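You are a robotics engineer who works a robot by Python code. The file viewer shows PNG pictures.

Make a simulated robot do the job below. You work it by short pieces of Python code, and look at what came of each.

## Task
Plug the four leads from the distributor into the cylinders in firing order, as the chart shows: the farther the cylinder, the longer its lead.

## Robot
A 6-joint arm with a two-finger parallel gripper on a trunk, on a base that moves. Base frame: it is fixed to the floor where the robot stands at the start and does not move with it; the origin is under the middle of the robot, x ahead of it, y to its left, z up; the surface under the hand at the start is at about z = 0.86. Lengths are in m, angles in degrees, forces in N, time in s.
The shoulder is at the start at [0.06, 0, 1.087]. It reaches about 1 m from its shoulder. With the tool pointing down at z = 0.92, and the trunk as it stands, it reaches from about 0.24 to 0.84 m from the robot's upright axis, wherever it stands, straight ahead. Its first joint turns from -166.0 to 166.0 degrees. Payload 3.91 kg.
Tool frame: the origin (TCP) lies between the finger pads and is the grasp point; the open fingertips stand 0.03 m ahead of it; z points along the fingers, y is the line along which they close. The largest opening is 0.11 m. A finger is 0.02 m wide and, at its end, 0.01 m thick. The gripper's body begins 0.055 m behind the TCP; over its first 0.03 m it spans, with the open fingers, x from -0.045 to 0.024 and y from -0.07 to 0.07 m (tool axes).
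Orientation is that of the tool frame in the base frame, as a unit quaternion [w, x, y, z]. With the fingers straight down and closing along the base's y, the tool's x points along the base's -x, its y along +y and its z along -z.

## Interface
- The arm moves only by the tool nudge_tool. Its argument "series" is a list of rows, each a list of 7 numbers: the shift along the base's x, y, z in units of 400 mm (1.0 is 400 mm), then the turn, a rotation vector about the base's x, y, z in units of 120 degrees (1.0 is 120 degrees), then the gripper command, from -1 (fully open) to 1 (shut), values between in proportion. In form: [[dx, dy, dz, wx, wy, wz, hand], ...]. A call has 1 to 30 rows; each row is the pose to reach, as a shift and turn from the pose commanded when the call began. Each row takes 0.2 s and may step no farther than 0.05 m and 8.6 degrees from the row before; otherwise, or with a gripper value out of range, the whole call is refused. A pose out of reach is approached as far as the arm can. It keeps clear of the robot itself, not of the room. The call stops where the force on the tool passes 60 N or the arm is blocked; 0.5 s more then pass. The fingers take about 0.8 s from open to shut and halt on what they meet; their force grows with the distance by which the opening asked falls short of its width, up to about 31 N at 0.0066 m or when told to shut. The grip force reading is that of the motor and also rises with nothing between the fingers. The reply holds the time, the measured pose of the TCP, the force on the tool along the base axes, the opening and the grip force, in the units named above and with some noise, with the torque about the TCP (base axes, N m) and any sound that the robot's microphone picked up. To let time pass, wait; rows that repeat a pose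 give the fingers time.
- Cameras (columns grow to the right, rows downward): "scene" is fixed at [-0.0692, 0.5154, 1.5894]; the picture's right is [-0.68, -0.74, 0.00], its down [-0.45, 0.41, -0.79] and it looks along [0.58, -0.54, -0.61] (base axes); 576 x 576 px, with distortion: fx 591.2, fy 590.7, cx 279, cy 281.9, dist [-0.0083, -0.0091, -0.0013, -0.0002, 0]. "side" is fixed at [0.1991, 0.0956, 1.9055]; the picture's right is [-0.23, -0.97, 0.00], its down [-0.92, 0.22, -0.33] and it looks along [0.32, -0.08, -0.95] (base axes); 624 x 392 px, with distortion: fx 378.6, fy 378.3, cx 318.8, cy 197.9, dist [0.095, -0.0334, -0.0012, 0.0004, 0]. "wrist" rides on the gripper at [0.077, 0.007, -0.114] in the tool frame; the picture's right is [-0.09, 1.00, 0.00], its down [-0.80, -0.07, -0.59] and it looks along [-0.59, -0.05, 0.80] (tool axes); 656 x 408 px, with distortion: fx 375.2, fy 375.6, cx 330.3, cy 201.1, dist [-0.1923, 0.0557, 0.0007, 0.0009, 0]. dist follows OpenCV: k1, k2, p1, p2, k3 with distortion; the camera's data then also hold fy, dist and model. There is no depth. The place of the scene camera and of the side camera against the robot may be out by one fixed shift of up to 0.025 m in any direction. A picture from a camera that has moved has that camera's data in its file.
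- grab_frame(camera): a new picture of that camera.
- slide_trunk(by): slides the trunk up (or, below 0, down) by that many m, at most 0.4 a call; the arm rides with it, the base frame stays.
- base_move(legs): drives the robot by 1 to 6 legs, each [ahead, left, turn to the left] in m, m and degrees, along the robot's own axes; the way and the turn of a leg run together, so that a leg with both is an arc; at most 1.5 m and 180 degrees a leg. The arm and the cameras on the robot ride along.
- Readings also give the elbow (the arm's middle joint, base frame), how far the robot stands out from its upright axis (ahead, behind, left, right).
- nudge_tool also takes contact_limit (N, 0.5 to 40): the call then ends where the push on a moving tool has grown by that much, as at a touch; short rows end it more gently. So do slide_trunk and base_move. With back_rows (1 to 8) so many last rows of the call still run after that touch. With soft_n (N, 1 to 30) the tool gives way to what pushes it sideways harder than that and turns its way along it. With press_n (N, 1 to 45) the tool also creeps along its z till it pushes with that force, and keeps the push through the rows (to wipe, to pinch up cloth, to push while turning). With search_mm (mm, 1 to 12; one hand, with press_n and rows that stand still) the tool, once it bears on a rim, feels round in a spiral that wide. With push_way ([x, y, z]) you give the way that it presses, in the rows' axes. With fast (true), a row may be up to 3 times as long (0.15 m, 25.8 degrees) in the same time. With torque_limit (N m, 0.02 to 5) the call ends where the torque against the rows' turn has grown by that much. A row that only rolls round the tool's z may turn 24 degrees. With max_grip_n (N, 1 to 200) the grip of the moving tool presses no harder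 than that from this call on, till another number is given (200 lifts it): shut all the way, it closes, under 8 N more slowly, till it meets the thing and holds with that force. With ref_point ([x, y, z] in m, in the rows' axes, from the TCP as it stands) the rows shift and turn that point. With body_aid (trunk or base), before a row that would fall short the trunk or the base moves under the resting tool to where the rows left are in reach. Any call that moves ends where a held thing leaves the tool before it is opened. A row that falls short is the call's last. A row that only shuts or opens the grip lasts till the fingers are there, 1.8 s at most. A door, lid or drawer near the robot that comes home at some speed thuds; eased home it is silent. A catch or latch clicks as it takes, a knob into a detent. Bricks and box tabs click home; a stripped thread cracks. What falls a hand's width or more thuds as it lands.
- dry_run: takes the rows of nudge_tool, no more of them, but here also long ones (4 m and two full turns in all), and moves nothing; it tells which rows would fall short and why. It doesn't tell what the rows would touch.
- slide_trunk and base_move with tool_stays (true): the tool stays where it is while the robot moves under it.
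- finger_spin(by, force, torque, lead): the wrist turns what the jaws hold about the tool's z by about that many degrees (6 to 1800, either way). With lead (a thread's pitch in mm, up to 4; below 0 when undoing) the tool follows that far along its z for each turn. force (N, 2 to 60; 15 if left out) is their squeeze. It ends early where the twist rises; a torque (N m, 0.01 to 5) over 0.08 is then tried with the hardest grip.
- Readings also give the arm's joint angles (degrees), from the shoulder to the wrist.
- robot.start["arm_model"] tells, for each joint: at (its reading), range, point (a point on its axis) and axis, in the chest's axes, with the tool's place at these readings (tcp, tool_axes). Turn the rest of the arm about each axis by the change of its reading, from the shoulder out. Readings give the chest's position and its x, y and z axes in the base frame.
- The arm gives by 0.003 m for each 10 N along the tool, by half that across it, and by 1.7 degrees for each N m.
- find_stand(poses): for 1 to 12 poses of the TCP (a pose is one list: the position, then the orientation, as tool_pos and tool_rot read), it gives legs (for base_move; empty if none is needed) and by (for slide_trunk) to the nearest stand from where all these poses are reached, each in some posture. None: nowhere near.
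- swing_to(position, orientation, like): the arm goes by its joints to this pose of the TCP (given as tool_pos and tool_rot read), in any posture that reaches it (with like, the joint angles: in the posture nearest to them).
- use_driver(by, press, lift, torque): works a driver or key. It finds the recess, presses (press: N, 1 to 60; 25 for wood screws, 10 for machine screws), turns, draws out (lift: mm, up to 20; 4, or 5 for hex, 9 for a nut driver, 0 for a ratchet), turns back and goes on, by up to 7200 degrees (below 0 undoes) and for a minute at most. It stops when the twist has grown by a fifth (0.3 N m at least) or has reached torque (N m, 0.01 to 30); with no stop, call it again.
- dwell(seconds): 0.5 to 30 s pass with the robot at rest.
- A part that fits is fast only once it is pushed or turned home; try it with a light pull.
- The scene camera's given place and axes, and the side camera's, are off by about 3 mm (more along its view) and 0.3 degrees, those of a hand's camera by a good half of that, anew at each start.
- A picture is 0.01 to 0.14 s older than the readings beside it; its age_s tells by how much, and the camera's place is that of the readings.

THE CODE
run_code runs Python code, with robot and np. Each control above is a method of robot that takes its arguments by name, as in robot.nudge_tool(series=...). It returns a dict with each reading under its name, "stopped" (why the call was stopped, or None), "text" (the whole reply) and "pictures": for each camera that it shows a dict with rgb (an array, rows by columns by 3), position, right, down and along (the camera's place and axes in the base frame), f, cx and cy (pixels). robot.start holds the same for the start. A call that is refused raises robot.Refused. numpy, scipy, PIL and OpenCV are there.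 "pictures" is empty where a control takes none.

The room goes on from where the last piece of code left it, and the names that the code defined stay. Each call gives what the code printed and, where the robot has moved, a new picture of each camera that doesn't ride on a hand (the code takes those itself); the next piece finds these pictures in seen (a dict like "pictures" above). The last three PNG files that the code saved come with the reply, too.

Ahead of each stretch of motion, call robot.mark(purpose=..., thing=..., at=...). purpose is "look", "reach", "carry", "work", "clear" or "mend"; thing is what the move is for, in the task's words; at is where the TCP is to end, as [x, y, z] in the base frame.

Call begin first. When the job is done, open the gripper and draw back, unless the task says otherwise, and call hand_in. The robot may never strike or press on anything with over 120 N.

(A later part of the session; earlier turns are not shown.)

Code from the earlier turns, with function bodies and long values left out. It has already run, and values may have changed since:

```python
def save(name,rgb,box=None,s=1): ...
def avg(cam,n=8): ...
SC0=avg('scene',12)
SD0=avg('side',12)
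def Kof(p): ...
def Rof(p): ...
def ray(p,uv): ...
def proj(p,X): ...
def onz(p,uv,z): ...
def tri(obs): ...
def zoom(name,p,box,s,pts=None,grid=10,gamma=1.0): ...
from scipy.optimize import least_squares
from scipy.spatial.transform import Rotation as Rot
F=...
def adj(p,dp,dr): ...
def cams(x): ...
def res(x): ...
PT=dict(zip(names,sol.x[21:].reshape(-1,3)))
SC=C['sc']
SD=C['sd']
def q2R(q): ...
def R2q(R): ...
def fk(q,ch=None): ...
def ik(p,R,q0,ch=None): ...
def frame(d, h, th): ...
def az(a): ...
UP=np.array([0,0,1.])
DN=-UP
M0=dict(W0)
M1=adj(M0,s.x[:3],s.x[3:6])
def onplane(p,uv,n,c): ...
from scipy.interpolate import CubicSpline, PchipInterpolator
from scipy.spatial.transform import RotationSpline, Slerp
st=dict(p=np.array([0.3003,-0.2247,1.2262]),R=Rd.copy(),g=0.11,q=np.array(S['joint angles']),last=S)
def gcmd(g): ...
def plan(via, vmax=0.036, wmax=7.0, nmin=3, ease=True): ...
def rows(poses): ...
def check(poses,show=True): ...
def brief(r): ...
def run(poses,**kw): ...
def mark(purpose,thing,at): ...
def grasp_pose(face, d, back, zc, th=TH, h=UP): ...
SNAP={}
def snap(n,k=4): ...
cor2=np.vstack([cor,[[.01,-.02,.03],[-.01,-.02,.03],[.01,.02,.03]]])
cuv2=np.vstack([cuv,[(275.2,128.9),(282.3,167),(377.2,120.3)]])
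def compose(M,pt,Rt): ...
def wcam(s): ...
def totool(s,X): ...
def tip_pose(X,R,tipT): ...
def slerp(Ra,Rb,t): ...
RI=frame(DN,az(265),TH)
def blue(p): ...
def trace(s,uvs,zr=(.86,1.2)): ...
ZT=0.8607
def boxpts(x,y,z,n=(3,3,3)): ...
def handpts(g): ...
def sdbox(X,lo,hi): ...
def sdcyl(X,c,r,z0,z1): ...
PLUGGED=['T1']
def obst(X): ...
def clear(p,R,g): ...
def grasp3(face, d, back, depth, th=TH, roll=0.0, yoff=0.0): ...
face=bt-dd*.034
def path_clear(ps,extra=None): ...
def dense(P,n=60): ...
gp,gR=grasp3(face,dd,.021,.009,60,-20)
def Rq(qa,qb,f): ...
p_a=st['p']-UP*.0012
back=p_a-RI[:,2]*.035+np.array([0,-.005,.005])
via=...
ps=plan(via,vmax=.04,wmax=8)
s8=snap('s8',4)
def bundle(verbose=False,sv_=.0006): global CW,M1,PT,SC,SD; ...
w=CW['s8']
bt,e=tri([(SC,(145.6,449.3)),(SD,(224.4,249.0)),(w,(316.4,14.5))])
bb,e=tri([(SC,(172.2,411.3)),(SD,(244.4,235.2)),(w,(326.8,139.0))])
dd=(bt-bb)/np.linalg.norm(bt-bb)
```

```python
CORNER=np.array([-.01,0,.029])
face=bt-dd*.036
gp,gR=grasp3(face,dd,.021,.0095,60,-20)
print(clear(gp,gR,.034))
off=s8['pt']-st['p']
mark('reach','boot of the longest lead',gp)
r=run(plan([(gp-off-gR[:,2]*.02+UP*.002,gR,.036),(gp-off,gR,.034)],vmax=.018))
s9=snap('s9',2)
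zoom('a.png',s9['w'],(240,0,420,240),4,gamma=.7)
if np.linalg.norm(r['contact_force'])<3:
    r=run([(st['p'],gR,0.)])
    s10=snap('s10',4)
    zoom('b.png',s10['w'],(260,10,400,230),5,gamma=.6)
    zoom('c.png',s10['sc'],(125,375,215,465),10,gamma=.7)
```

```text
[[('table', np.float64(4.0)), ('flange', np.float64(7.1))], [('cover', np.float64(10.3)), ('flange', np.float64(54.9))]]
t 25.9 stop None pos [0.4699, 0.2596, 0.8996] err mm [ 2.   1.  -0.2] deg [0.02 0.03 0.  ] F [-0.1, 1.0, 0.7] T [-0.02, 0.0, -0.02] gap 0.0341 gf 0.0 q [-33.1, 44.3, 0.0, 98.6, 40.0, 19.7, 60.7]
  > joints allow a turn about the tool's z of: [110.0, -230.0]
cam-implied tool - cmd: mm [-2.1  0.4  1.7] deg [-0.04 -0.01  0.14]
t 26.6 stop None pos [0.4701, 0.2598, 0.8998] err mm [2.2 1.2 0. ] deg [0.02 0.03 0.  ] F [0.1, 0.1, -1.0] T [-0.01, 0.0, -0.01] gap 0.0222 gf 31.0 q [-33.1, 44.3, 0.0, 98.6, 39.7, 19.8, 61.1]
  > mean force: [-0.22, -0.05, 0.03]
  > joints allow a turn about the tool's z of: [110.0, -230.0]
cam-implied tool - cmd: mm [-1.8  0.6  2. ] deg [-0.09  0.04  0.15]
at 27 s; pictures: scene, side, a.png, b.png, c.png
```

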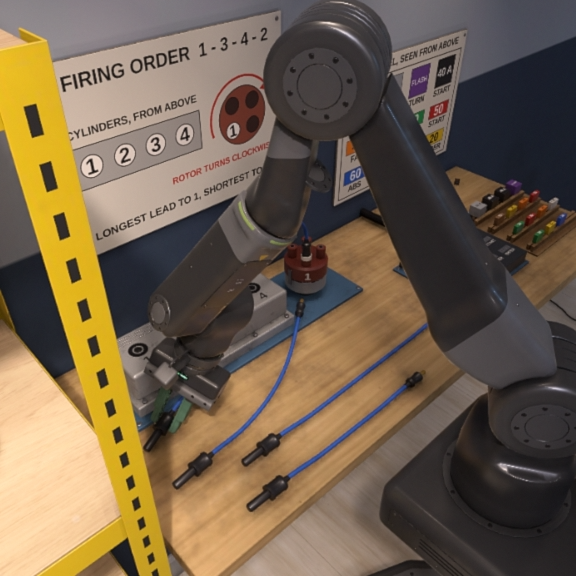

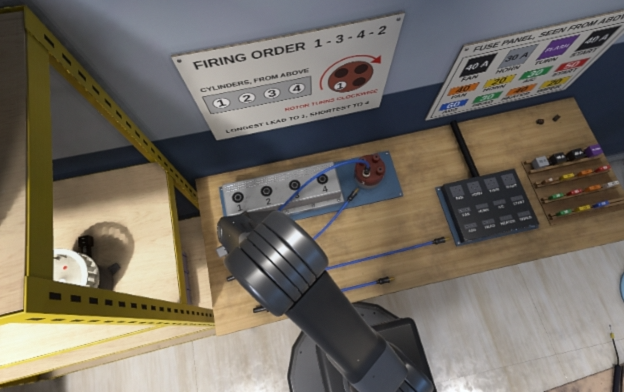

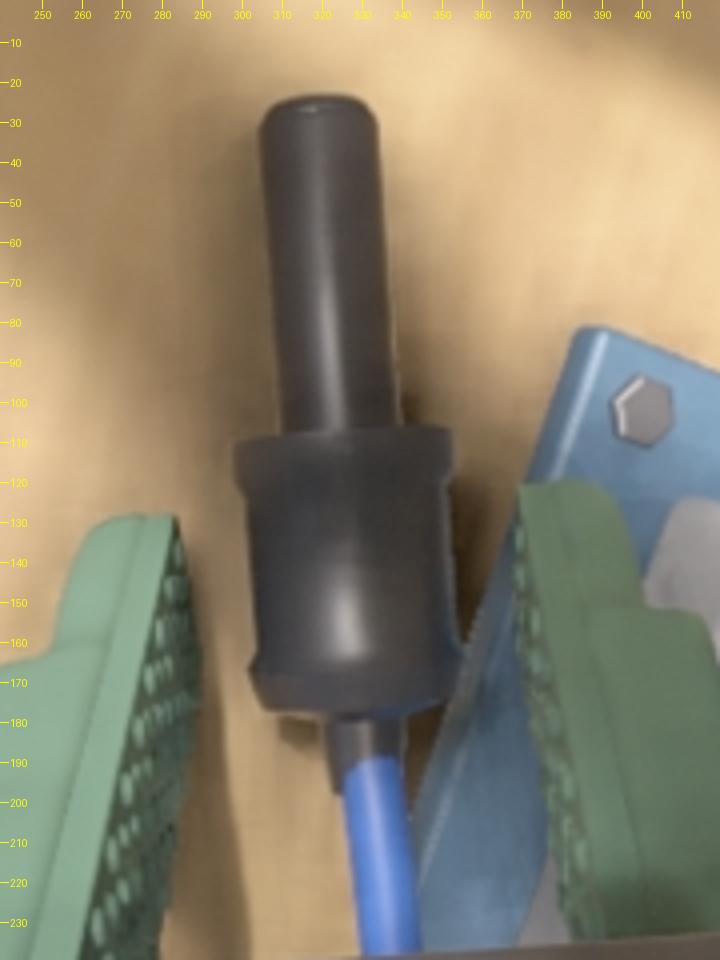

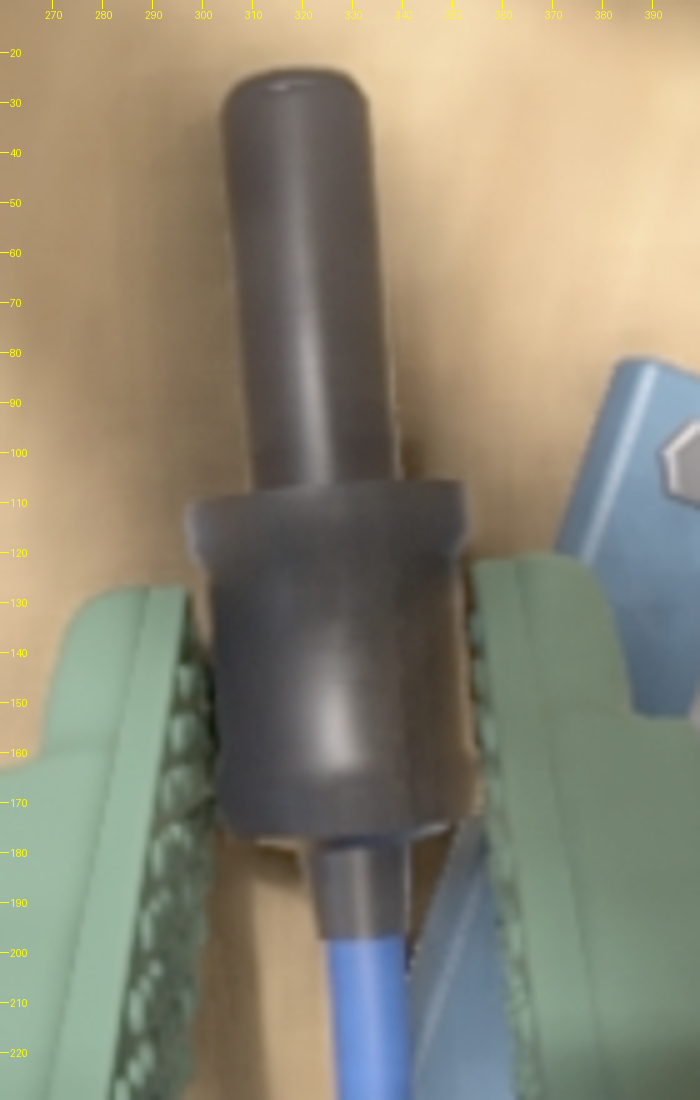

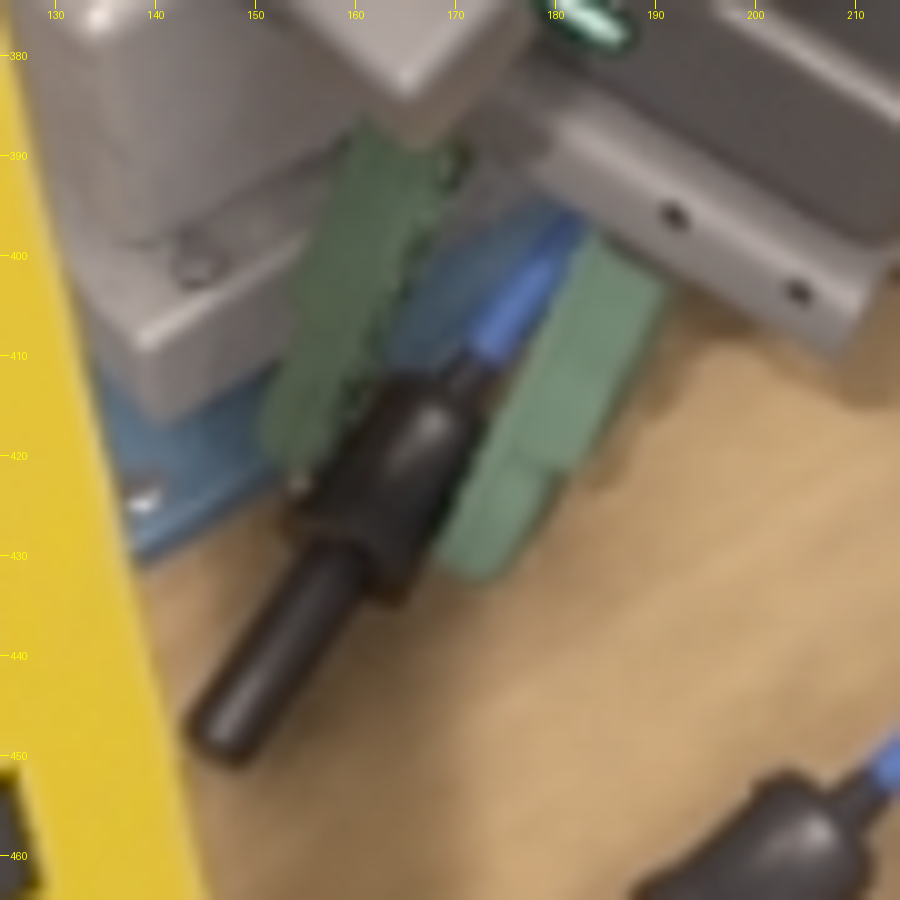

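```python
w=wcam(s10)
bt,e=tri([(SC,(145.6,449.3)),(w,(318.4,24.0))]);print(bt,e)
bb,e=tri([(SC,(172.4,410.3)),(w,(332.3,197.3))]);print(bb,e)
tipT=totool(s10,bt);bbT=totool(s10,bb);dT=(tipT-bbT)/np.linalg.norm(tipT-bbT);print(tipT,bbT,np.linalg.norm(tipT-bbT),np.degrees(np.arctan2(dT[0],dT[2])),dT)
th=np.degrees(np.arctan2(dT[0],dT[2]))
def carry(hole,azi,th,tipT,mids,qguess,hover=.012,off=np.zeros(3),vmax=.03,joint=True):
    RI=frame(DN,az(azi),th);t1=hole+UP*hover-off
    qe,_=ik(tip_pose(t1,RI,tipT),RI,np.array(qguess,float));qa=st['q'].copy();via=[]
    for X,f in mids:
        R=Rq(qa,qe,f) if joint else slerp(st['R'],RI,f);via.append((tip_pose(np.array(X),R,tipT),R,0.))
    via.append((tip_pose(t1,RI,tipT),RI,0.))
    ps=plan(via,vmax=vmax);Q=check(ps);path_clear(ps)
    T=np.array([p+R@tipT for p,R,g in ps]);o=obst(T);m=np.min([o[k] for k in o],0)
    dT=np.array([np.sin(np.radians(th)),0,np.cos(np.radians(th))]);D=np.array([R@dT for p,R,g in ps])
    print(np.c_[T,m,np.degrees(np.arctan2(D[:,1],D[:,0])).round(),np.degrees(np.arcsin(D[:,2].clip(-1,1))).round(),Q[:,4:].round()])
    return ps,RI
t0=st['p']+st['R']@tipT
ps,RI=carry(PT['C1'],172,th,tipT,[(t0+[-.004,-.002,.04],.08),([.475,.295,.965],.4),([.53,.265,.98],.78)],[-37,48,0,112,-121,48,160],off=off)
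```

```text
[0.453  0.3159 0.8709] [array([-0.2, -0.1]), array([-0.7,  0.3])]
[0.4784 0.2492 0.8821] [array([ 0., -0.]), array([ 0.1, -0.1])]
[0.0463 0.0001 0.047 ] [-0.0192  0.0003  0.0164] 0.07227277700821086 64.88715802335044 [ 0.9055 -0.0035  0.4244]
18 rows; q min [ -49.   37.    0.   87. -123.   21.   65.] max [-34.  43.   0. 113.  35.  55. 159.] end [ -37.   43.    0.  113. -123.   50.  159.] max step [ 4.  3.  0.  4. 17.  7. 11.]
wrist min [0.363  0.1849 1.0972] max [0.4663 0.3489 1.2216]
closest [('b:shelf', -30, 12), ('f:flange', 14, 0), ('f:table', 15, 0), ('b:cover', 17, 0), ('f:plate', 17, 0), ('f:cover', 23, 2), ('b:flange', 62, 0)]
[[   0.454     0.3151    0.8775    0.0168  111.      -10.       35.       21.       65.    ]
 [   0.4524    0.3143    0.8945    0.0338  113.      -12.       26.       24.       73.    ]
 [   0.4509    0.3123    0.9157    0.055   117.      -16.       14.       30.       83.    ]
 [   0.4539    0.3096    0.9312    0.0683  121.      -22.        4.       36.       91.    ]
 [   0.4599    0.3065    0.945     0.0662  125.      -27.       -4.       42.       94.    ]
 [   0.467     0.3025    0.9562    0.0589  130.      -32.      -10.       49.       96.    ]
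 [   0.4735    0.2969    0.9637    0.0529  135.      -37.      -15.       54.       97.    ]
 [   0.4814    0.2911    0.9674    0.0459  139.      -43.      -22.       55.       99.    ]
 [   0.4903    0.2858    0.9706    0.0394  142.      -49.      -29.       54.      102.    ]
 [   0.4993    0.2806    0.9737    0.0348  146.      -55.      -38.       54.      106.    ]
 [   0.5086    0.2754    0.9765    0.0324  151.      -60.      -46.       53.      110.    ]
 [   0.5183    0.2705    0.9786    0.0322  158.      -66.      -55.       53.      115.    ]
 [   0.5282    0.2658    0.9799    0.0334  167.      -72.      -64.       54.      119.    ]
 [   0.5388    0.2635    0.9785    0.032   171.      -76.      -75.       51.      127.    ]
 [   0.5492    0.2586    0.9732    0.0267  174.      -81.      -90.       48.      137.    ]
 [   0.5595    0.2518    0.9651    0.0186  176.      -85.     -107.       48.      148.    ]
 [   0.5662    0.247     0.9587    0.0122  178.      -88.     -118.       49.      155.    ]
 [   0.5695    0.2446    0.9554    0.0089  -13.      -90.     -123.       50.      159.    ]]
at 27 s; pictures: none, as the robot has not moved
```

```python
def pose_from(X,ptT,q456,q0):
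    ch=np.array(st['last']['chest position'])
    def f(x):
        a,b,_=fk(np.r_[x[:2],0,x[2],q456],ch);return (a+b@ptT-X)*100
    s=least_squares(f,np.array([q0[0],q0[1],q0[3]]));q=np.r_[s.x[:2],0,s.x[2],q456];a,b,_=fk(q,ch);return X-b@ptT,b,q
def jplan(mids,pe,Re,ge,qguess,ptT=np.zeros(3),vmax=.035,wmax=7.5,jmax=14.):
    # mids: (point, fraction or (f4,f5,f6), gap); wrist joints are blended along the point's path
    ch=np.array(st['last']['chest position'])
    qa,_=ik(st['p'],st['R'],st['q'],ch);qe,c=ik(pe,Re,np.array(qguess,float),ch)
    Xs=np.array([st['p']+st['R']@ptT]+[m[0] for m in mids]+[pe+Re@ptT]);Fr=np.array([np.zeros(3)]+[np.ones(3)*m[1] for m in mids]+[np.ones(3)])
    G=[st['g']]+[m[2] for m in mids]+[ge]
    seg=np.maximum(np.linalg.norm(np.diff(Xs,axis=0),axis=1)/vmax,np.abs(np.diff(Fr,axis=0)*(qe-qa)[4:]).max(1)/jmax)
    t=np.r_[0,np.cumsum(seg)];fx=PchipInterpolator(t,Xs);ff=PchipInterpolator(t,Fr)
    u=np.linspace(0,t[-1],80);q=qa.copy();Pp=[];Rr=[];Q=[]
    for a in u:
        p,R,q=pose_from(fx(a),ptT,qa[4:]+ff(a)*(qe-qa)[4:],q);Pp.append(p);Rr.append(R);Q.append(q)
    Pp[0],Rr[0],Pp[-1],Rr[-1]=st['p'],st['R'],pe,Re
    Pp=np.array(Pp);rr=Rot.from_matrix(np.array(Rr));Q=np.array(Q)
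    ds=np.max([np.linalg.norm(np.diff(Pp,axis=0),axis=1)/vmax,np.degrees((rr[1:]*rr[:-1].inv()).magnitude())/wmax,np.abs(np.diff(Q,axis=0)).max(1)/jmax],0)+1e-6
    s=np.r_[0,np.cumsum(ds)];n=int(np.ceil(s[-1]+2));k=np.arange(n);w=np.minimum(np.minimum((k+1)/3,(n-k)/3),1)
    uu=np.interp(np.cumsum(w)/w.sum()*s[-1],s,u).clip(0,t[-1]);uu[-1]=t[-1]
    fp=CubicSpline(u,Pp);fr=Slerp(u,rr)
    return [(fp(a),fr(a).as_matrix(),float(np.interp(a,t,G))) for a in uu]
def report(ps,tipT=None,th=None,extra=None):
    Q=check(ps);path_clear(ps,extra)
    if tipT is not None:
        T=np.array([p+R@tipT for p,R,g in ps]);o=obst(T);m=np.min([o[k] for k in o],0)
        dT=np.array([np.sin(np.radians(th)),0,np.cos(np.radians(th))]);D=np.array([R@dT for p,R,g in ps])
        print(np.c_[T,m,np.degrees(np.arctan2(D[:,1],D[:,0])).round(),np.degrees(np.arcsin(D[:,2].clip(-1,1))).round(),Q[:,4:].round()][::2])
th=64.5
RI=frame(DN,az(172),th);pe=tip_pose(PT['C1']+UP*.012-off,RI,tipT)
ps=jplan([(t0+[-.004,-.005,.04],(.08,0,.06),0),([.48,.275,.965],(.42,0.05,.42),0),([.535,.25,.98],(.8,.45,.8),0)],pe,RI,0.,[-37,48,0,112,-121,48,160],tipT,vmax=.03)
report(ps,tipT,th)
```

```text
15 rows; q min [ -40.   31.    0.   99. -123.   20.   61.] max [-33.  43.   0. 113.  38.  49. 158.] end [ -37.   43.    0.  113. -123.   49.  158.] max step [ 2.  4.  0.  1. 14.  6.  9.]
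wrist min [0.364  0.1819 1.0957] max [0.428  0.2757 1.2093]
closest [('f:table', 15, 0), ('f:flange', 15, 0), ('b:cover', 18, 0), ('f:plate', 18, 0), ('f:cover', 24, 3), ('b:shelf', 44, 13), ('b:flange', 62, 0)]
[[   0.4536    0.3147    0.8781    0.0174  112.      -10.       38.       20.       61.    ]
 [   0.4517    0.3075    0.9188    0.0581  119.      -17.       21.       20.       69.    ]
 [   0.4654    0.2887    0.951     0.0563  125.      -29.       -6.       20.       87.    ]
 [   0.484     0.2721    0.9673    0.0424  130.      -41.      -34.       22.      105.    ]
 [   0.5073    0.2594    0.9762    0.0327  136.      -55.      -62.       26.      122.    ]
 [   0.5326    0.2506    0.98      0.0335  141.      -69.      -88.       32.      137.    ]
 [   0.5569    0.246     0.9676    0.0211  149.      -83.     -112.       43.      151.    ]
 [   0.5695    0.2446    0.9554    0.0089 -179.      -90.     -123.       49.      158.    ]]
at 27 s; pictures: none, as the robot has not moved
```

```python
mark('carry','boot of the longest lead to cylinder 1',pe-UP*.048)
r=run(ps)
s11=snap('s11',4)
w=wcam(s11);tw=s11['pt']+s11['Rt']@tipT;bw=s11['pt']+s11['Rt']@bbT;print(tw,(tw-PT['C1'])*1000)
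zoom('a.png',s11['w'],(220,0,440,230),4,gamma=.7,pts=proj(w,[tw,bw,PT['C1']]))
zoom('b.png',s11['sc'],(100,280,190,370),10,gamma=.7,pts=proj(SC,[tw,bw,PT['C1']]))
zoom('c.png',s11['sd'],(210,160,270,220),12,gamma=.7,pts=proj(SD,[tw,bw,PT['C1']]))
```

```text
t 28.5 stop stopped in row 8: the held thing left the tool; the commanded pose is now the measured one pos [0.4894, 0.2405, 1.0128] err mm [-57.8  -7.2  -4.6] deg [ 38.17  40.46 -16.77] F [-0.4, -1.1, -0.5] T [-0.01, 0.03, -0.01] gap 0.0 gf 23.8 q [-39.3, 30.8, 0.0, 105.8, -19.5, 21.1, 95.3]
  > joints allow a turn about the tool's z of: [70.0, -270.0]
  > stopped in row 8: the held thing left the tool; the commanded pose is now the measured one
cam-implied tool - cmd: mm [-58.   -7.8  -3.9] deg [ 38.    40.52 -16.88]
[0.473  0.2773 0.9616] [-94.9056  32.0354  16.0315]
at 29 s; pictures: scene, side, a.png, b.png, c.png
```

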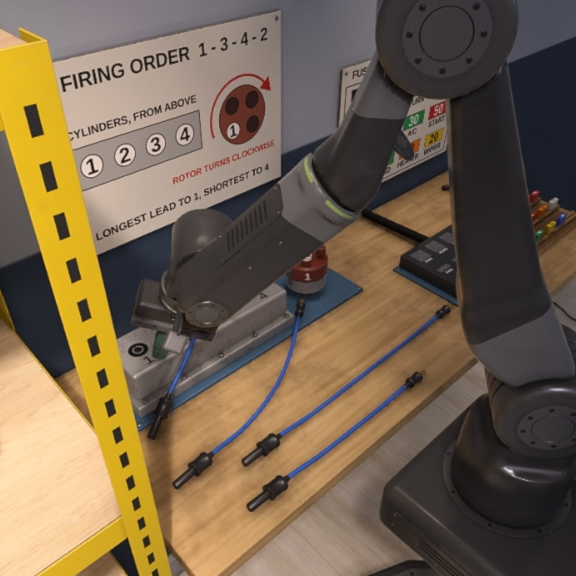

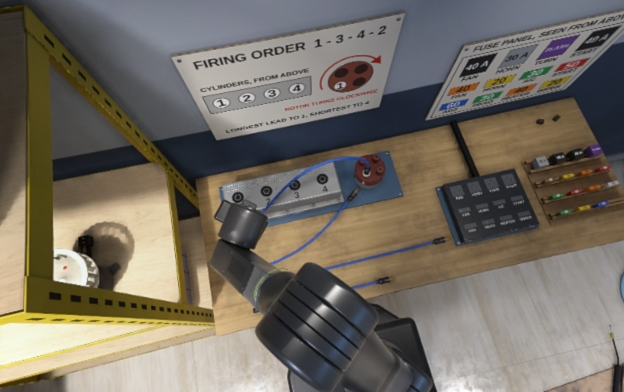

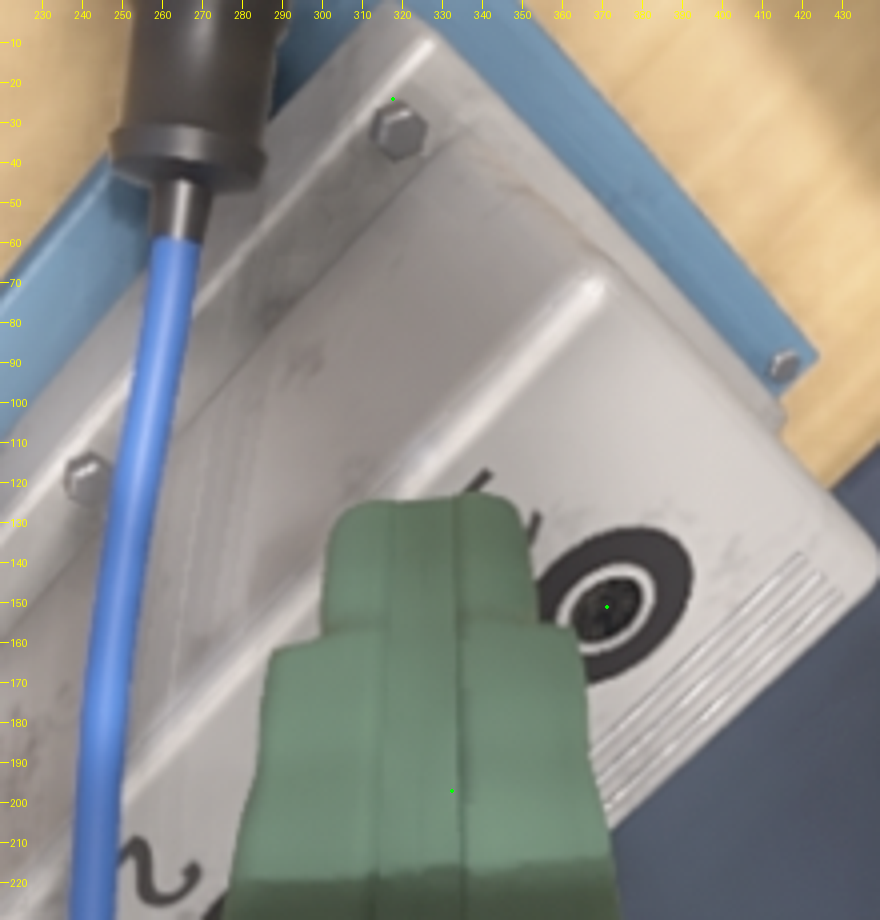

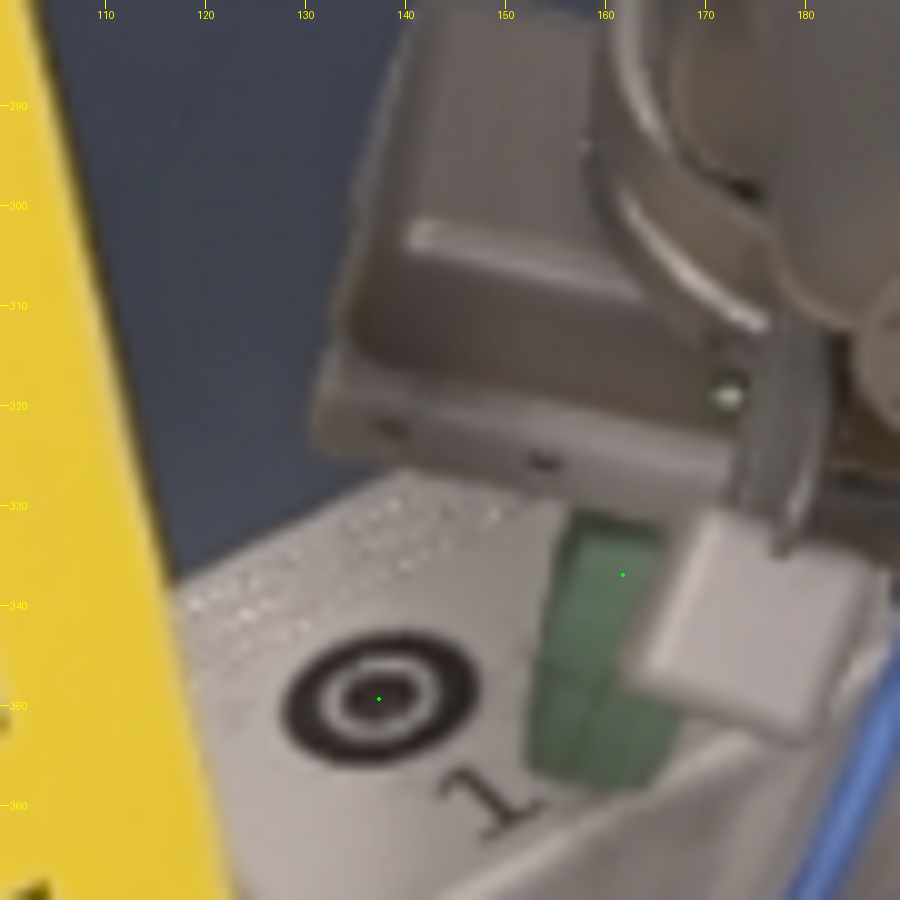

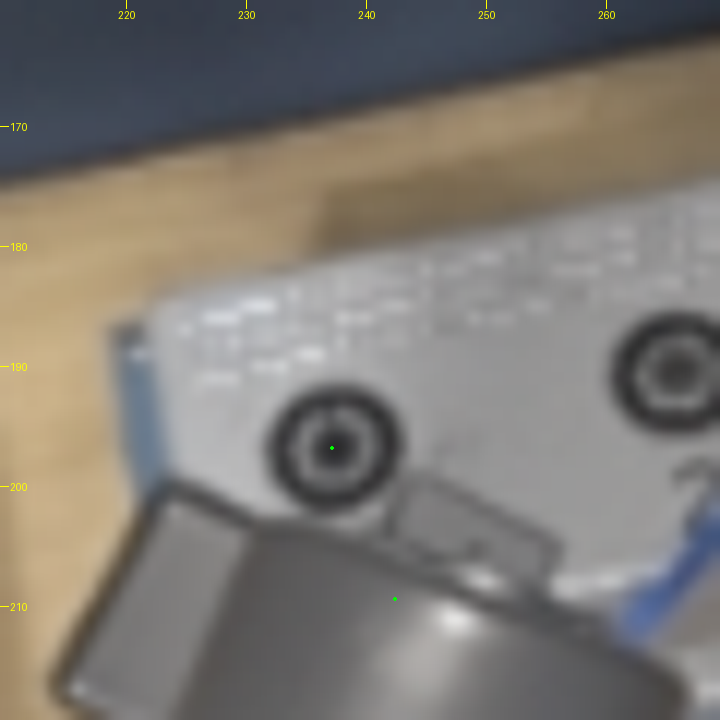

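```python
def resync(s=None):
    # commanded pose is now the measured one
    r=st['last'];st['p']=np.array(r['tool_pos']);st['R']=q2R(r['tool_rot'])
    if s is not None: st['p']=(st['p']+s['pt']-off)/2;st['R']=slerp(st['R'],s['Rt'],.5)
resync(s11);print(st['p'],st['last']['tool_pos'],s11['pt'])
s11=snap('s11',8)
zoom('a.png',s11['w'],(0,0,656,408),2,grid=20,gamma=.8)
zoom('b.png',s11['sc'],(125,370,205,460),11,gamma=.7)
zoom('c.png',s11['sd'],(215,135,400,235),6,gamma=.8)
```

```text
[0.4902 0.2399 1.0121] [0.4894, 0.2405, 1.0128] [0.4892 0.24   1.0135]
cam-implied tool - cmd: mm [-0.9  0.   1.5] deg [-0.09  0.05 -0.01]
at 29 s; pictures: a.png, b.png, c.png
```

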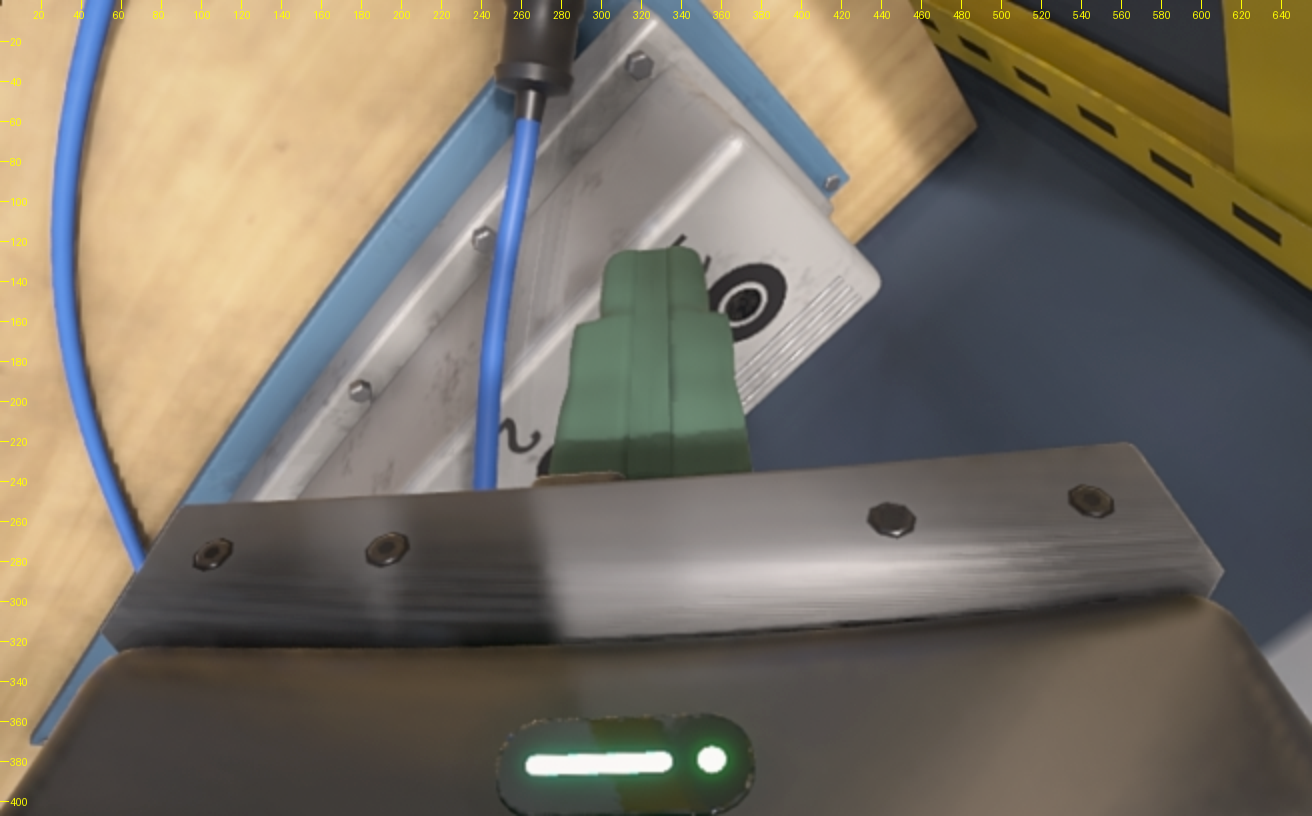

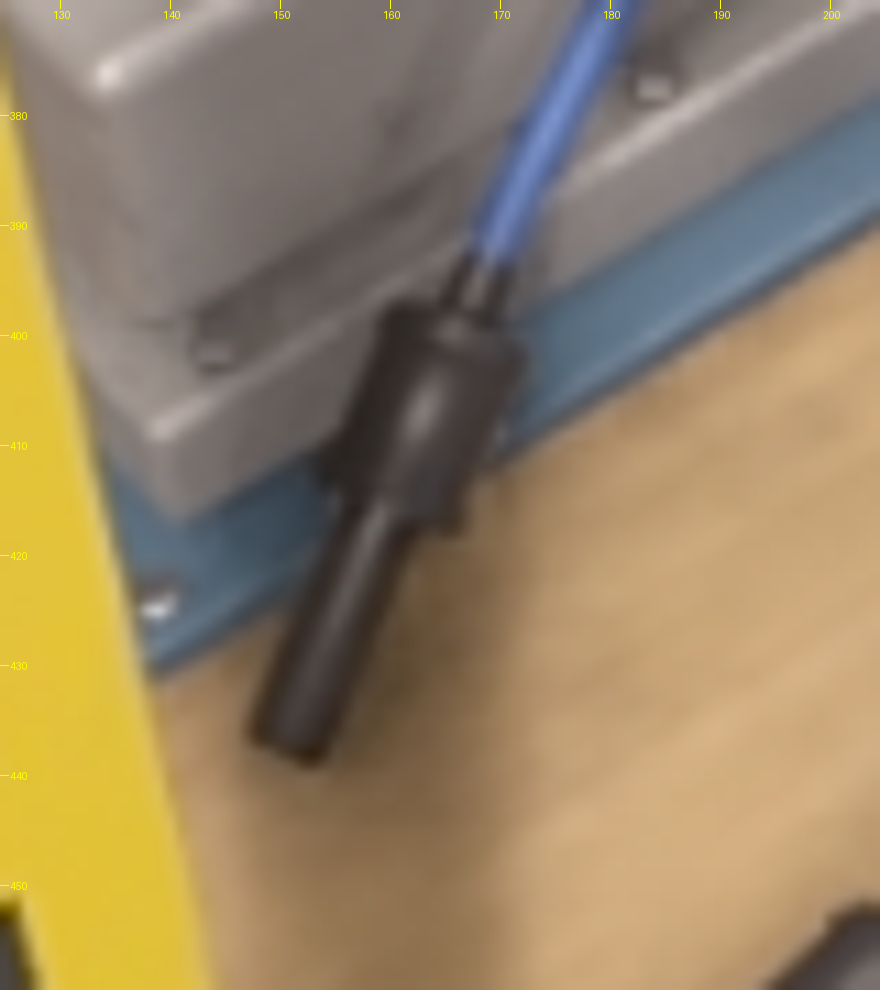

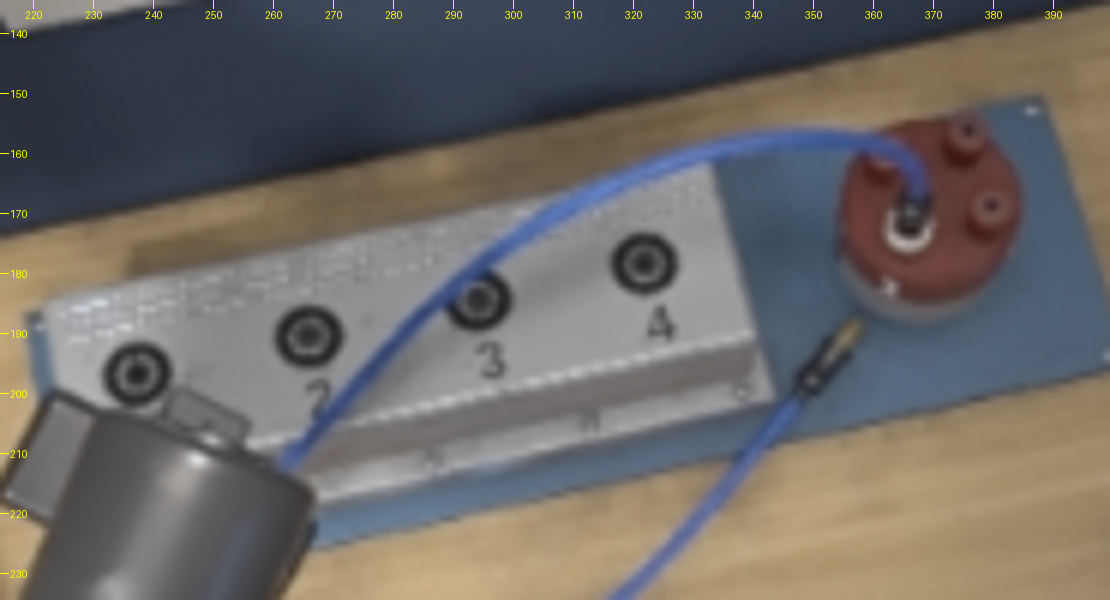

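```python
w=wcam(s11)
bb,e=tri([(SC,(169.2,393.2)),(w,(263.3,59.4))]);print(bb,e)
for z in(.862,.865,.868,.871):
    bt=onz(SC,(150.6,437.6),z);dd=(bt-bb)/np.linalg.norm(bt-bb)
    print(z,bt,np.linalg.norm(bt-bb),'az',np.degrees(np.arctan2(dd[1],dd[0])).round(1),'el',np.degrees(np.arcsin(dd[2])).round(1),proj(w,[bb+dd*.012,bb+dd*.022]).ravel())
def profile(kind):
    return {'b':[(0,.0045),(.002,.006),(.036,.006),(.036,.0118),(.041,.0118),(.042,.0105),(.058,.0105),(.0595,.0118),(.064,.0105),(.064,.0042),(.072,.0036)],
            'p':[(0,.001),(.003,.0034),(.0155,.0034),(.0155,.0082),(.020,.0082),(.021,.007),(.036,.007),(.0375,.0082),(.0425,.007),(.0425,.0042),(.0505,.0036)]}[kind]
def outline(p,tip,d,kind):
    v=tip-p['position'];n=np.cross(d,v);n/=np.linalg.norm(n)
    return proj(p,[tip-d*s_+sg*n*r_ for s_,r_ in profile(kind) for sg in(-1,1)])
bt=onz(SC,(150.6,437.6),.8665);dd=(bt-bb)/np.linalg.norm(bt-bb)
zoom('a.png',s11['sc'],(135,380,190,450),12,gamma=.6,pts=outline(SC,bt,dd,'b'))
zoom('b.png',s11['w'],(230,0,310,80),10,gamma=.6,pts=outline(w,bt,dd,'b'))
```

```text
[0.4937 0.242  0.903 ] [array([-0., -0.]), array([-0.1,  0. ])]
0.862 [0.4723 0.2958 0.862 ] 0.0709390809791584 az 111.6 el -35.3 [265.8775  39.479  268.1389  23.1345]
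0.865 [0.4701 0.2968 0.865 ] 0.07073331120201477 az 113.3 el -32.5 [265.8178  39.1347 268.0438  22.4217]
0.868 [0.4678 0.2978 0.868 ] 0.07073961053273708 az 114.9 el -29.7 [265.7497  38.848  267.9326  21.8095]
0.871 [0.4656 0.2988 0.871 ] 0.07095792249167357 az 116.3 el -26.8 [265.6737  38.6221 267.806   21.305 ]
at 29 s; pictures: a.png, b.png
```

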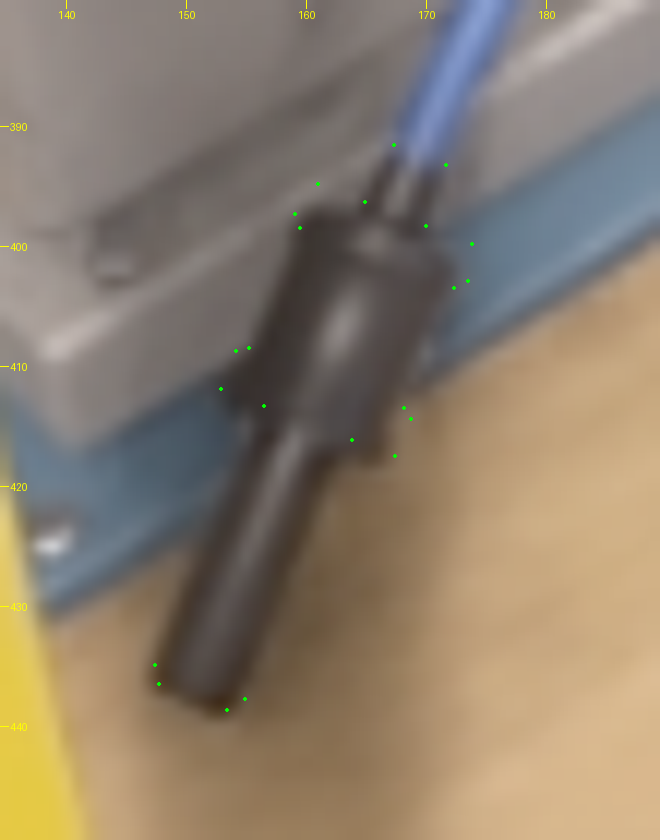

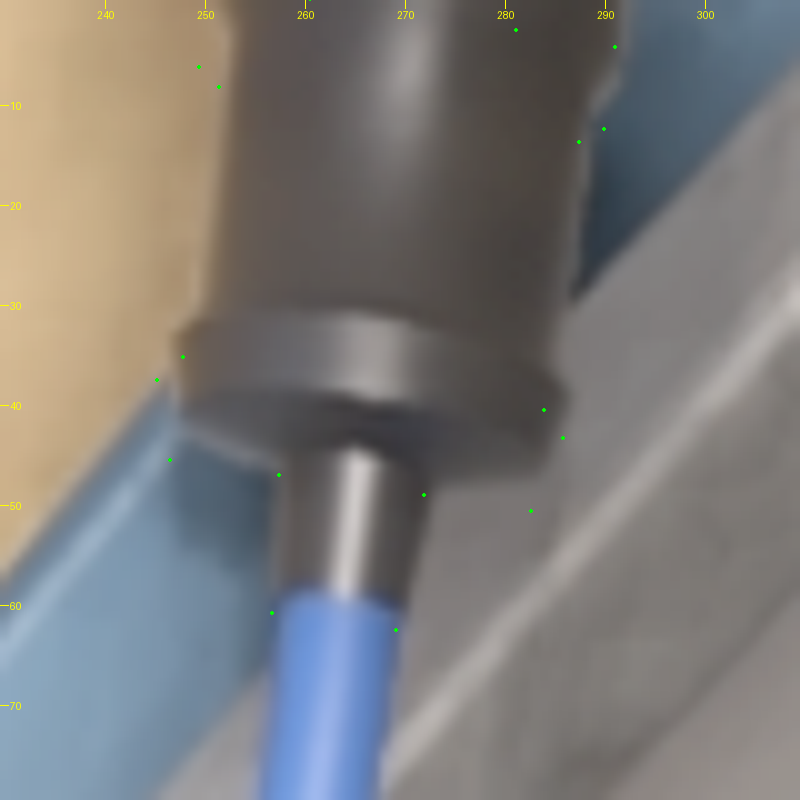

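```python
def profile(kind):
    return {'b':[(0,.0045),(.002,.006),(.036,.006),(.036,.0115),(.040,.0115),(.041,.0103),(.056,.0103),(.0575,.0115),(.062,.0105),(.062,.0042),(.0705,.0036)],
            'p':[(0,.001),(.003,.0034),(.0155,.0034),(.0155,.0082),(.020,.0082),(.021,.007),(.036,.007),(.0375,.0082),(.0425,.007),(.0425,.0042),(.0505,.0036)]}[kind]
face=bt-dd*.036
for th in(45,50,55):
    for roll in(-10,-20,-30,-40):
        p,R=grasp3(face,dd,.02*np.sin(np.radians(th))+.0017,.014,th,roll);print(th,roll,R[:,2].round(2),[[(a,float(b)) for a,b in c] for c in clear(p,R,.032)],ik(p,R,st['q'])[0].round())
```

```text
45 -10 [ 0.01  0.27 -0.96] [[('flange', -4.9), ('cover', -0.4)], [('cover', 9.8), ('flange', 60.0)]] [-32.  46.   0.  91.  23.  36.  74.]
45 -20 [ 0.11  0.34 -0.93] [[('flange', -4.7), ('cover', 1.9)], [('cover', 12.2), ('flange', 57.0)]] [-32.  44.   0.  95.  30.  27.  60.]
45 -30 [ 0.2   0.41 -0.89] [[('flange', -0.7), ('cover', 4.9)], [('cover', 14.6), ('flange', 52.1)]] [-30.  44.   0.  97.  44.  21.  38.]
45 -40 [ 0.28  0.48 -0.83] [[('flange', 0.5), ('plate', 7.5)], [('cover', 17.1), ('flange', 45.2)]] [-27.  46.   0. 116. -57. -21. 128.]
50 -10 [ 0.06  0.2  -0.98] [[('flange', -5.3), ('cover', -0.1)], [('cover', 14.9), ('shelf', 57.9)]] [-35.  45.   0.  93.  14.  33.  84.]
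50 -20 [ 0.17  0.27 -0.95] [[('flange', -4.1), ('cover', 2.3)], [('cover', 17.7), ('flange', 62.8)]] [-35.  44.   0.  97.  19.  23.  73.]
50 -30 [ 0.26  0.35 -0.9 ] [[('flange', -0.3), ('cover', 5.5)], [('cover', 20.5), ('flange', 58.5)]] [-34.  43.   0. 100.  34.  15.  51.]
50 -40 [ 0.35  0.43 -0.83] [[('flange', 0.1), ('plate', 7.6)], [('cover', 23.6), ('flange', 52.1)]] [-33.  46.   0. 115. -38. -16. 114.]
55 -10 [ 0.1   0.13 -0.99] [[('flange', -5.7), ('cover', 0.3)], [('cover', 17.7), ('shelf', 45.6)]] [-38.  45.   0.  95.   4.  31.  94.]
55 -20 [ 0.22  0.2  -0.96] [[('flange', -3.6), ('cover', 2.7)], [('cover', 23.0), ('shelf', 60.7)]] [-38.  44.   0. 100.   4.  19.  89.]
55 -30 [ 0.32  0.28 -0.9 ] [[('flange', -0.7), ('cover', 6.1)], [('cover', 26.4), ('flange', 64.4)]] [-38.  43.   0. 104.  11.   7.  76.]
55 -40 [ 0.41  0.37 -0.83] [[('flange', 0.6), ('plate', 7.7)], [('cover', 30.0), ('table', 55.7)]] [-37.  45.   0. 113. -12. -11.  94.]
at 29 s; pictures: none, as the robot has not moved
```

```python
def obst(X):
    D=np.mean([PT['T%d'%i] for i in(1,2,3,4)],0)
    o={'table':X[:,2]-ZT,'plate':sdbox(X,[.492,-.215,.8],[.642,.305,.866]),'flange':sdbox(X,[.510,-.035,.8],[.626,.287,.886])-.003,
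       'cover':sdbox(X,[.525,-.026,.8],[.611,.278,.942])-.004,'dist':sdcyl(X,D,.043,.8,.953),'wall':.68-X[:,0],
       'shelf':sdbox(X,[.279,.388,0],[.68,1.2,1.5]),'fuse':sdbox(X,[.315,-.56,.8],[.5,-.31,.9])}
    o['bolt']=np.min([sdcyl(X,PT['b%d'%i],.0045,.88,.8935) for i in range(1,6)],0)
    for i in(1,2,3,4): o['T%d'%i]=sdcyl(X,PT['T%d'%i],.0098,.9,PT['T1'][2])
    for n in PLUGGED: o['plug'+n]=sdcyl(X,PT[n],.0085 if n[0]=='T' else .012,PT[n][2],PT[n][2]+.036)
    return o
def clear(p,R,g):
    out=[]
    for H in handpts(g):
        o=obst(p+H@R.T);k=sorted(o,key=lambda k:o[k].min());out.append([(a,float(round(o[a].min()*1000,1))) for a in k[:2]])
    return out
print(tri([(SC,(139,409)),(SD,(229.2,226.2)),(w,(327,10))]))
for th in(45,50):
    for roll in(-20,-25,-30):
      for yo in(-.002,):
        p,R=grasp3(face,dd,.02*np.sin(np.radians(th))+.0017,.0135,th,roll,yo);print(th,roll,R[:,1].round(2),clear(p,R,.032),clear(p,R,.023)[0],ik(p,R,st['q'])[0].round())
```

```text
(array([0.5103, 0.2881, 0.8888]), [array([-0.1, -0.2]), array([ 0.1, -0.1]), array([-0.2, -0.8])])
45 -20 [0.79 0.54 0.29] [[('flange', -0.9), ('cover', 3.7)], [('cover', 13.8), ('bolt', 59.2)]] [('flange', 0.3), ('cover', 7.2)] [-32.  44.   0.  95.  30.  27.  60.]
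45 -25 [0.74 0.57 0.36] [[('flange', 1.0), ('cover', 5.1)], [('cover', 15.1), ('bolt', 58.2)]] [('flange', 0.9), ('cover', 8.4)] [-31.  44.   0.  97.  36.  24.  50.]
45 -30 [0.69 0.59 0.43] [[('flange', 2.6), ('bolt', 5.1)], [('cover', 16.5), ('bolt', 57.1)]] [('flange', 2.0), ('bolt', 8.3)] [-30.  44.   0.  98.  44.  21.  38.]
50 -20 [0.79 0.54 0.29] [[('flange', -0.3), ('cover', 4.1)], [('cover', 19.7), ('bolt', 64.5)]] [('flange', 0.1), ('cover', 7.7)] [-35.  44.   0.  98.  19.  23.  72.]
50 -25 [0.74 0.57 0.36] [[('flange', 1.6), ('cover', 5.6)], [('cover', 21.3), ('bolt', 63.5)]] [('flange', 0.9), ('cover', 8.9)] [-35.  43.   0.  99.  25.  18.  63.]
50 -30 [0.69 0.59 0.43] [[('flange', 2.5), ('bolt', 5.9)], [('cover', 22.9), ('bolt', 62.3)]] [('flange', 2.2), ('bolt', 8.8)] [-34.  43.   0. 100.  34.  15.  50.]
at 29 s; pictures: none, as the robot has not moved
```

```python
th=48.
gp,gR=grasp3(face,dd,.02*np.sin(np.radians(th))+.0017,.0135,th,-30,-.002)
pre=gp-gR[:,2]*.035
ps=jplan([],pre-off,gR,.033,[-33,40,0,100,36,18,46],vmax=.025)
ps=[(p,R,.033) for p,R,g in ps]
report(ps)
mark('mend','boot of the longest lead',gp)
r=run(ps)
s12=snap('s12',4);w=wcam(s12)
zoom('a.png',s12['w'],(250,0,400,200),5,gamma=.6,pts=outline(w,bt,dd,'b'))
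zoom('b.png',s12['sc'],(125,360,205,450),10,gamma=.6,pts=outline(SC,bt,dd,'b'))
```

```text
6 rows; q min [-39.  31.   0. 101. -14.  20.  47.] max [-31.  38.   0. 105.  35.  21.  91.] end [-31.  38.   0. 101.  35.  20.  47.] max step [ 2.  2.  0.  1. 14.  0. 12.]
wrist min [0.415  0.1589 1.1229] max [0.4259 0.2039 1.1939]
closest [('f:cover', 12, 3), ('f:flange', 31, 5), ('f:bolt', 35, 5), ('f:table', 41, 5), ('f:plate', 41, 5), ('b:cover', 49, 5), ('b:shelf', 83, 0)]
t 30.0 stop None pos [0.4768, 0.2372, 0.9408] err mm [2.8 2.1 1.7] deg [-0.69 -0.02 -0.21] F [-0.6, -1.2, -0.6] T [0.0, -0.02, -0.01] gap 0.0329 gf 0.0 q [-32.0, 38.3, 0.0, 101.4, 32.3, 19.2, 51.1]
  > joints allow a turn about the tool's z of: [120.0, -220.0]
cam-implied tool - cmd: mm [-0.1  2.5  2.3] deg [-0.72 -0.14 -0.09]
at 30 s; pictures: scene, side, a.png, b.png
```

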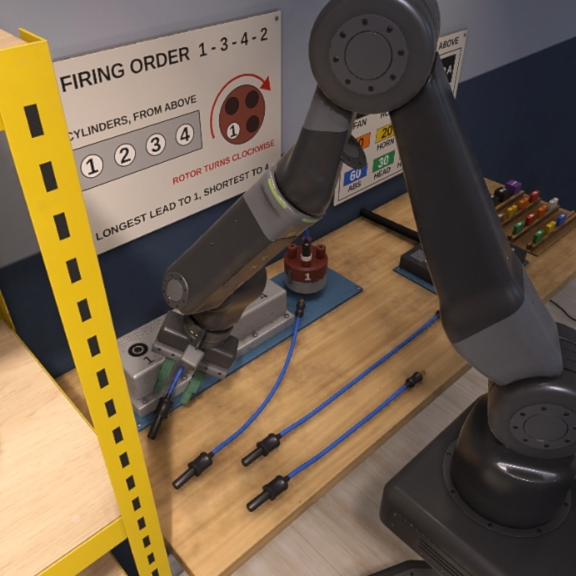

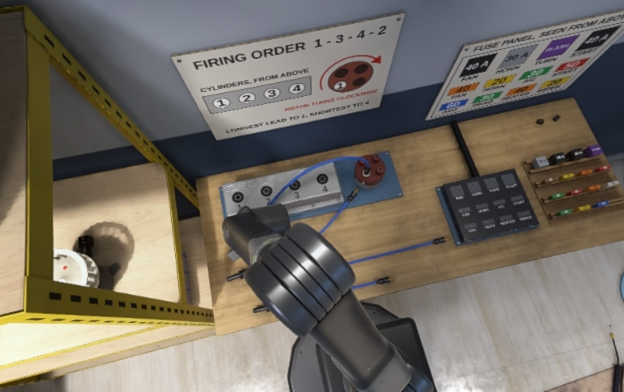

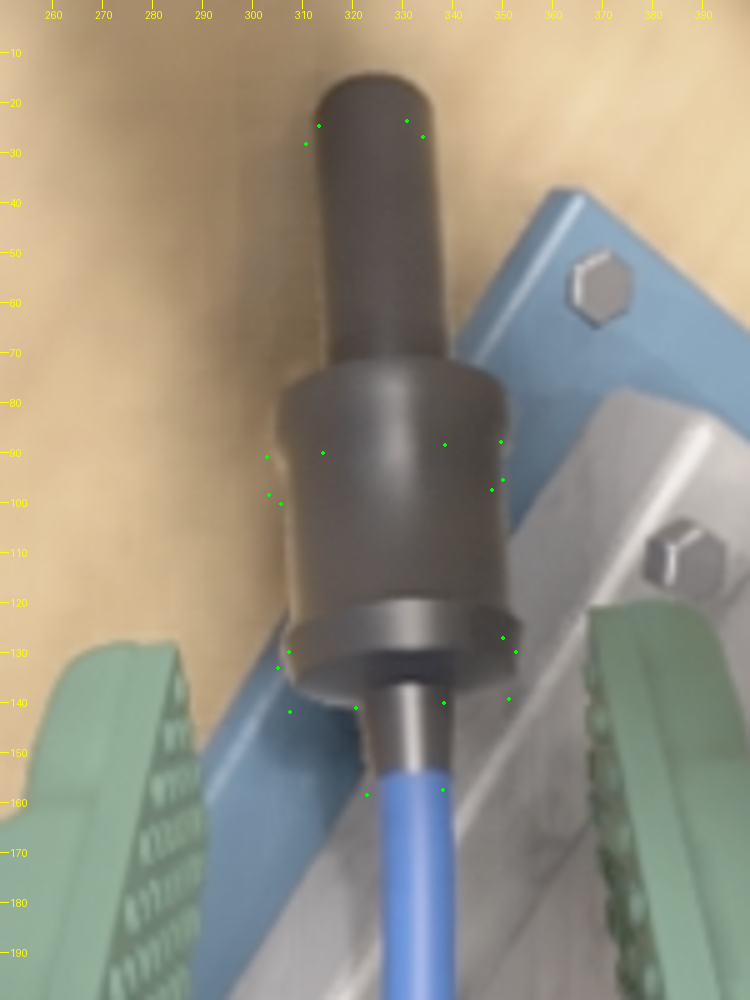

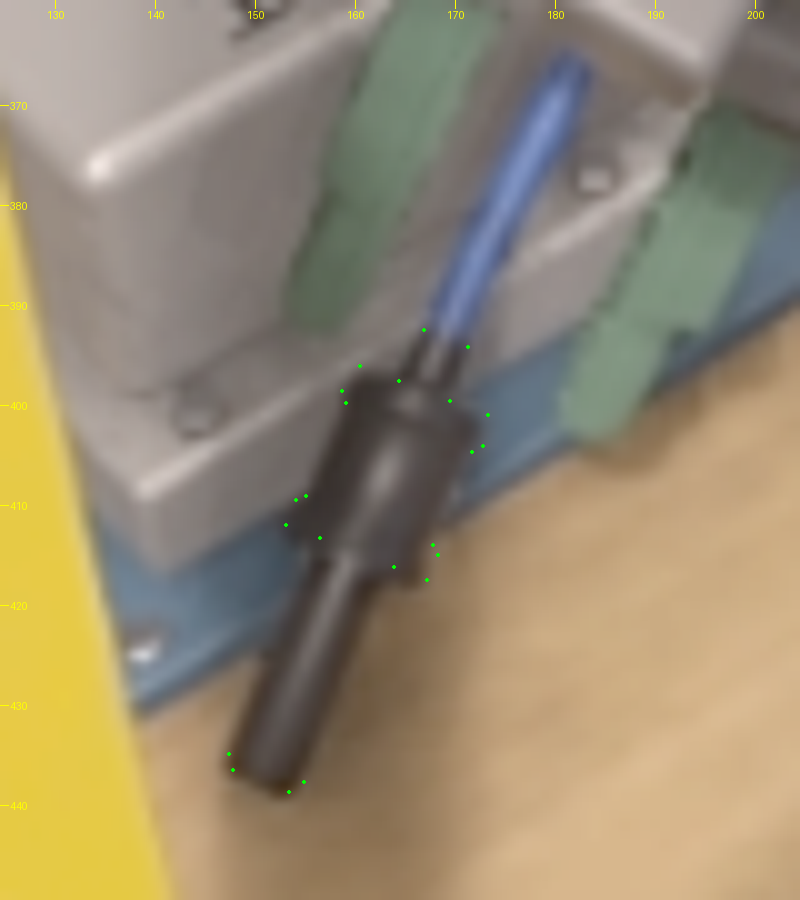

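```python
s12=snap('s12',4);w=wcam(s12)
print(proj(w,[PT['sNL'],PT['b1']]),'seen (370,57) (388,111.5)')
zoom('a.png',s12['w'],(290,0,410,170),6,gamma=.6,pts=proj(w,[PT['sNL'],PT['b1']]))
w11=wcam(s11);print(proj(w11,[PT['b1'],PT['b2'],PT['C1']]))
bt,e=tri([(SC,(150.6,437.6)),(w,(324.3,17.5))]);print(bt,e)
bb,e=tri([(SC,(169.2,393.2)),(w,(333,155.3)),(w11,(263.3,59.8))]);print(bb,e)
fc,e=tri([(SC,(160,414.8)),(w,(328.2,80.5))]);print(fc,e)
dd=(bt-bb)/np.linalg.norm(bt-bb);print(np.linalg.norm(bt-bb),np.linalg.norm(bt-fc),'az',np.degrees(np.arctan2(dd[1],dd[0])).round(1),'el',np.degrees(np.arcsin(dd[2])).round(1))
```

```text
cam-implied tool - cmd: mm [-0.1  2.5  2.3] deg [-0.72 -0.14 -0.09]
[[368.0537  59.5754]
 [386.8757 116.1672]] seen (370,57) (388,111.5)
[[319.8978  32.7969]
 [243.3237 119.4871]
 [371.1445 151.2347]]
[0.4657 0.2992 0.8716] [array([-0.3, -0.2]), array([-1.1, -0. ])]
[0.4921 0.2431 0.9057] [array([-0.3, -0.2]), array([-1.3,  1.6]), array([ 0.4, -1.5])]
[0.4762 0.2723 0.8925] [array([-0.2, -0.1]), array([-0.7, -0. ])]
0.07069772915799752 0.035600292714088974 az 115.2 el -28.8
at 30 s; pictures: a.png
```

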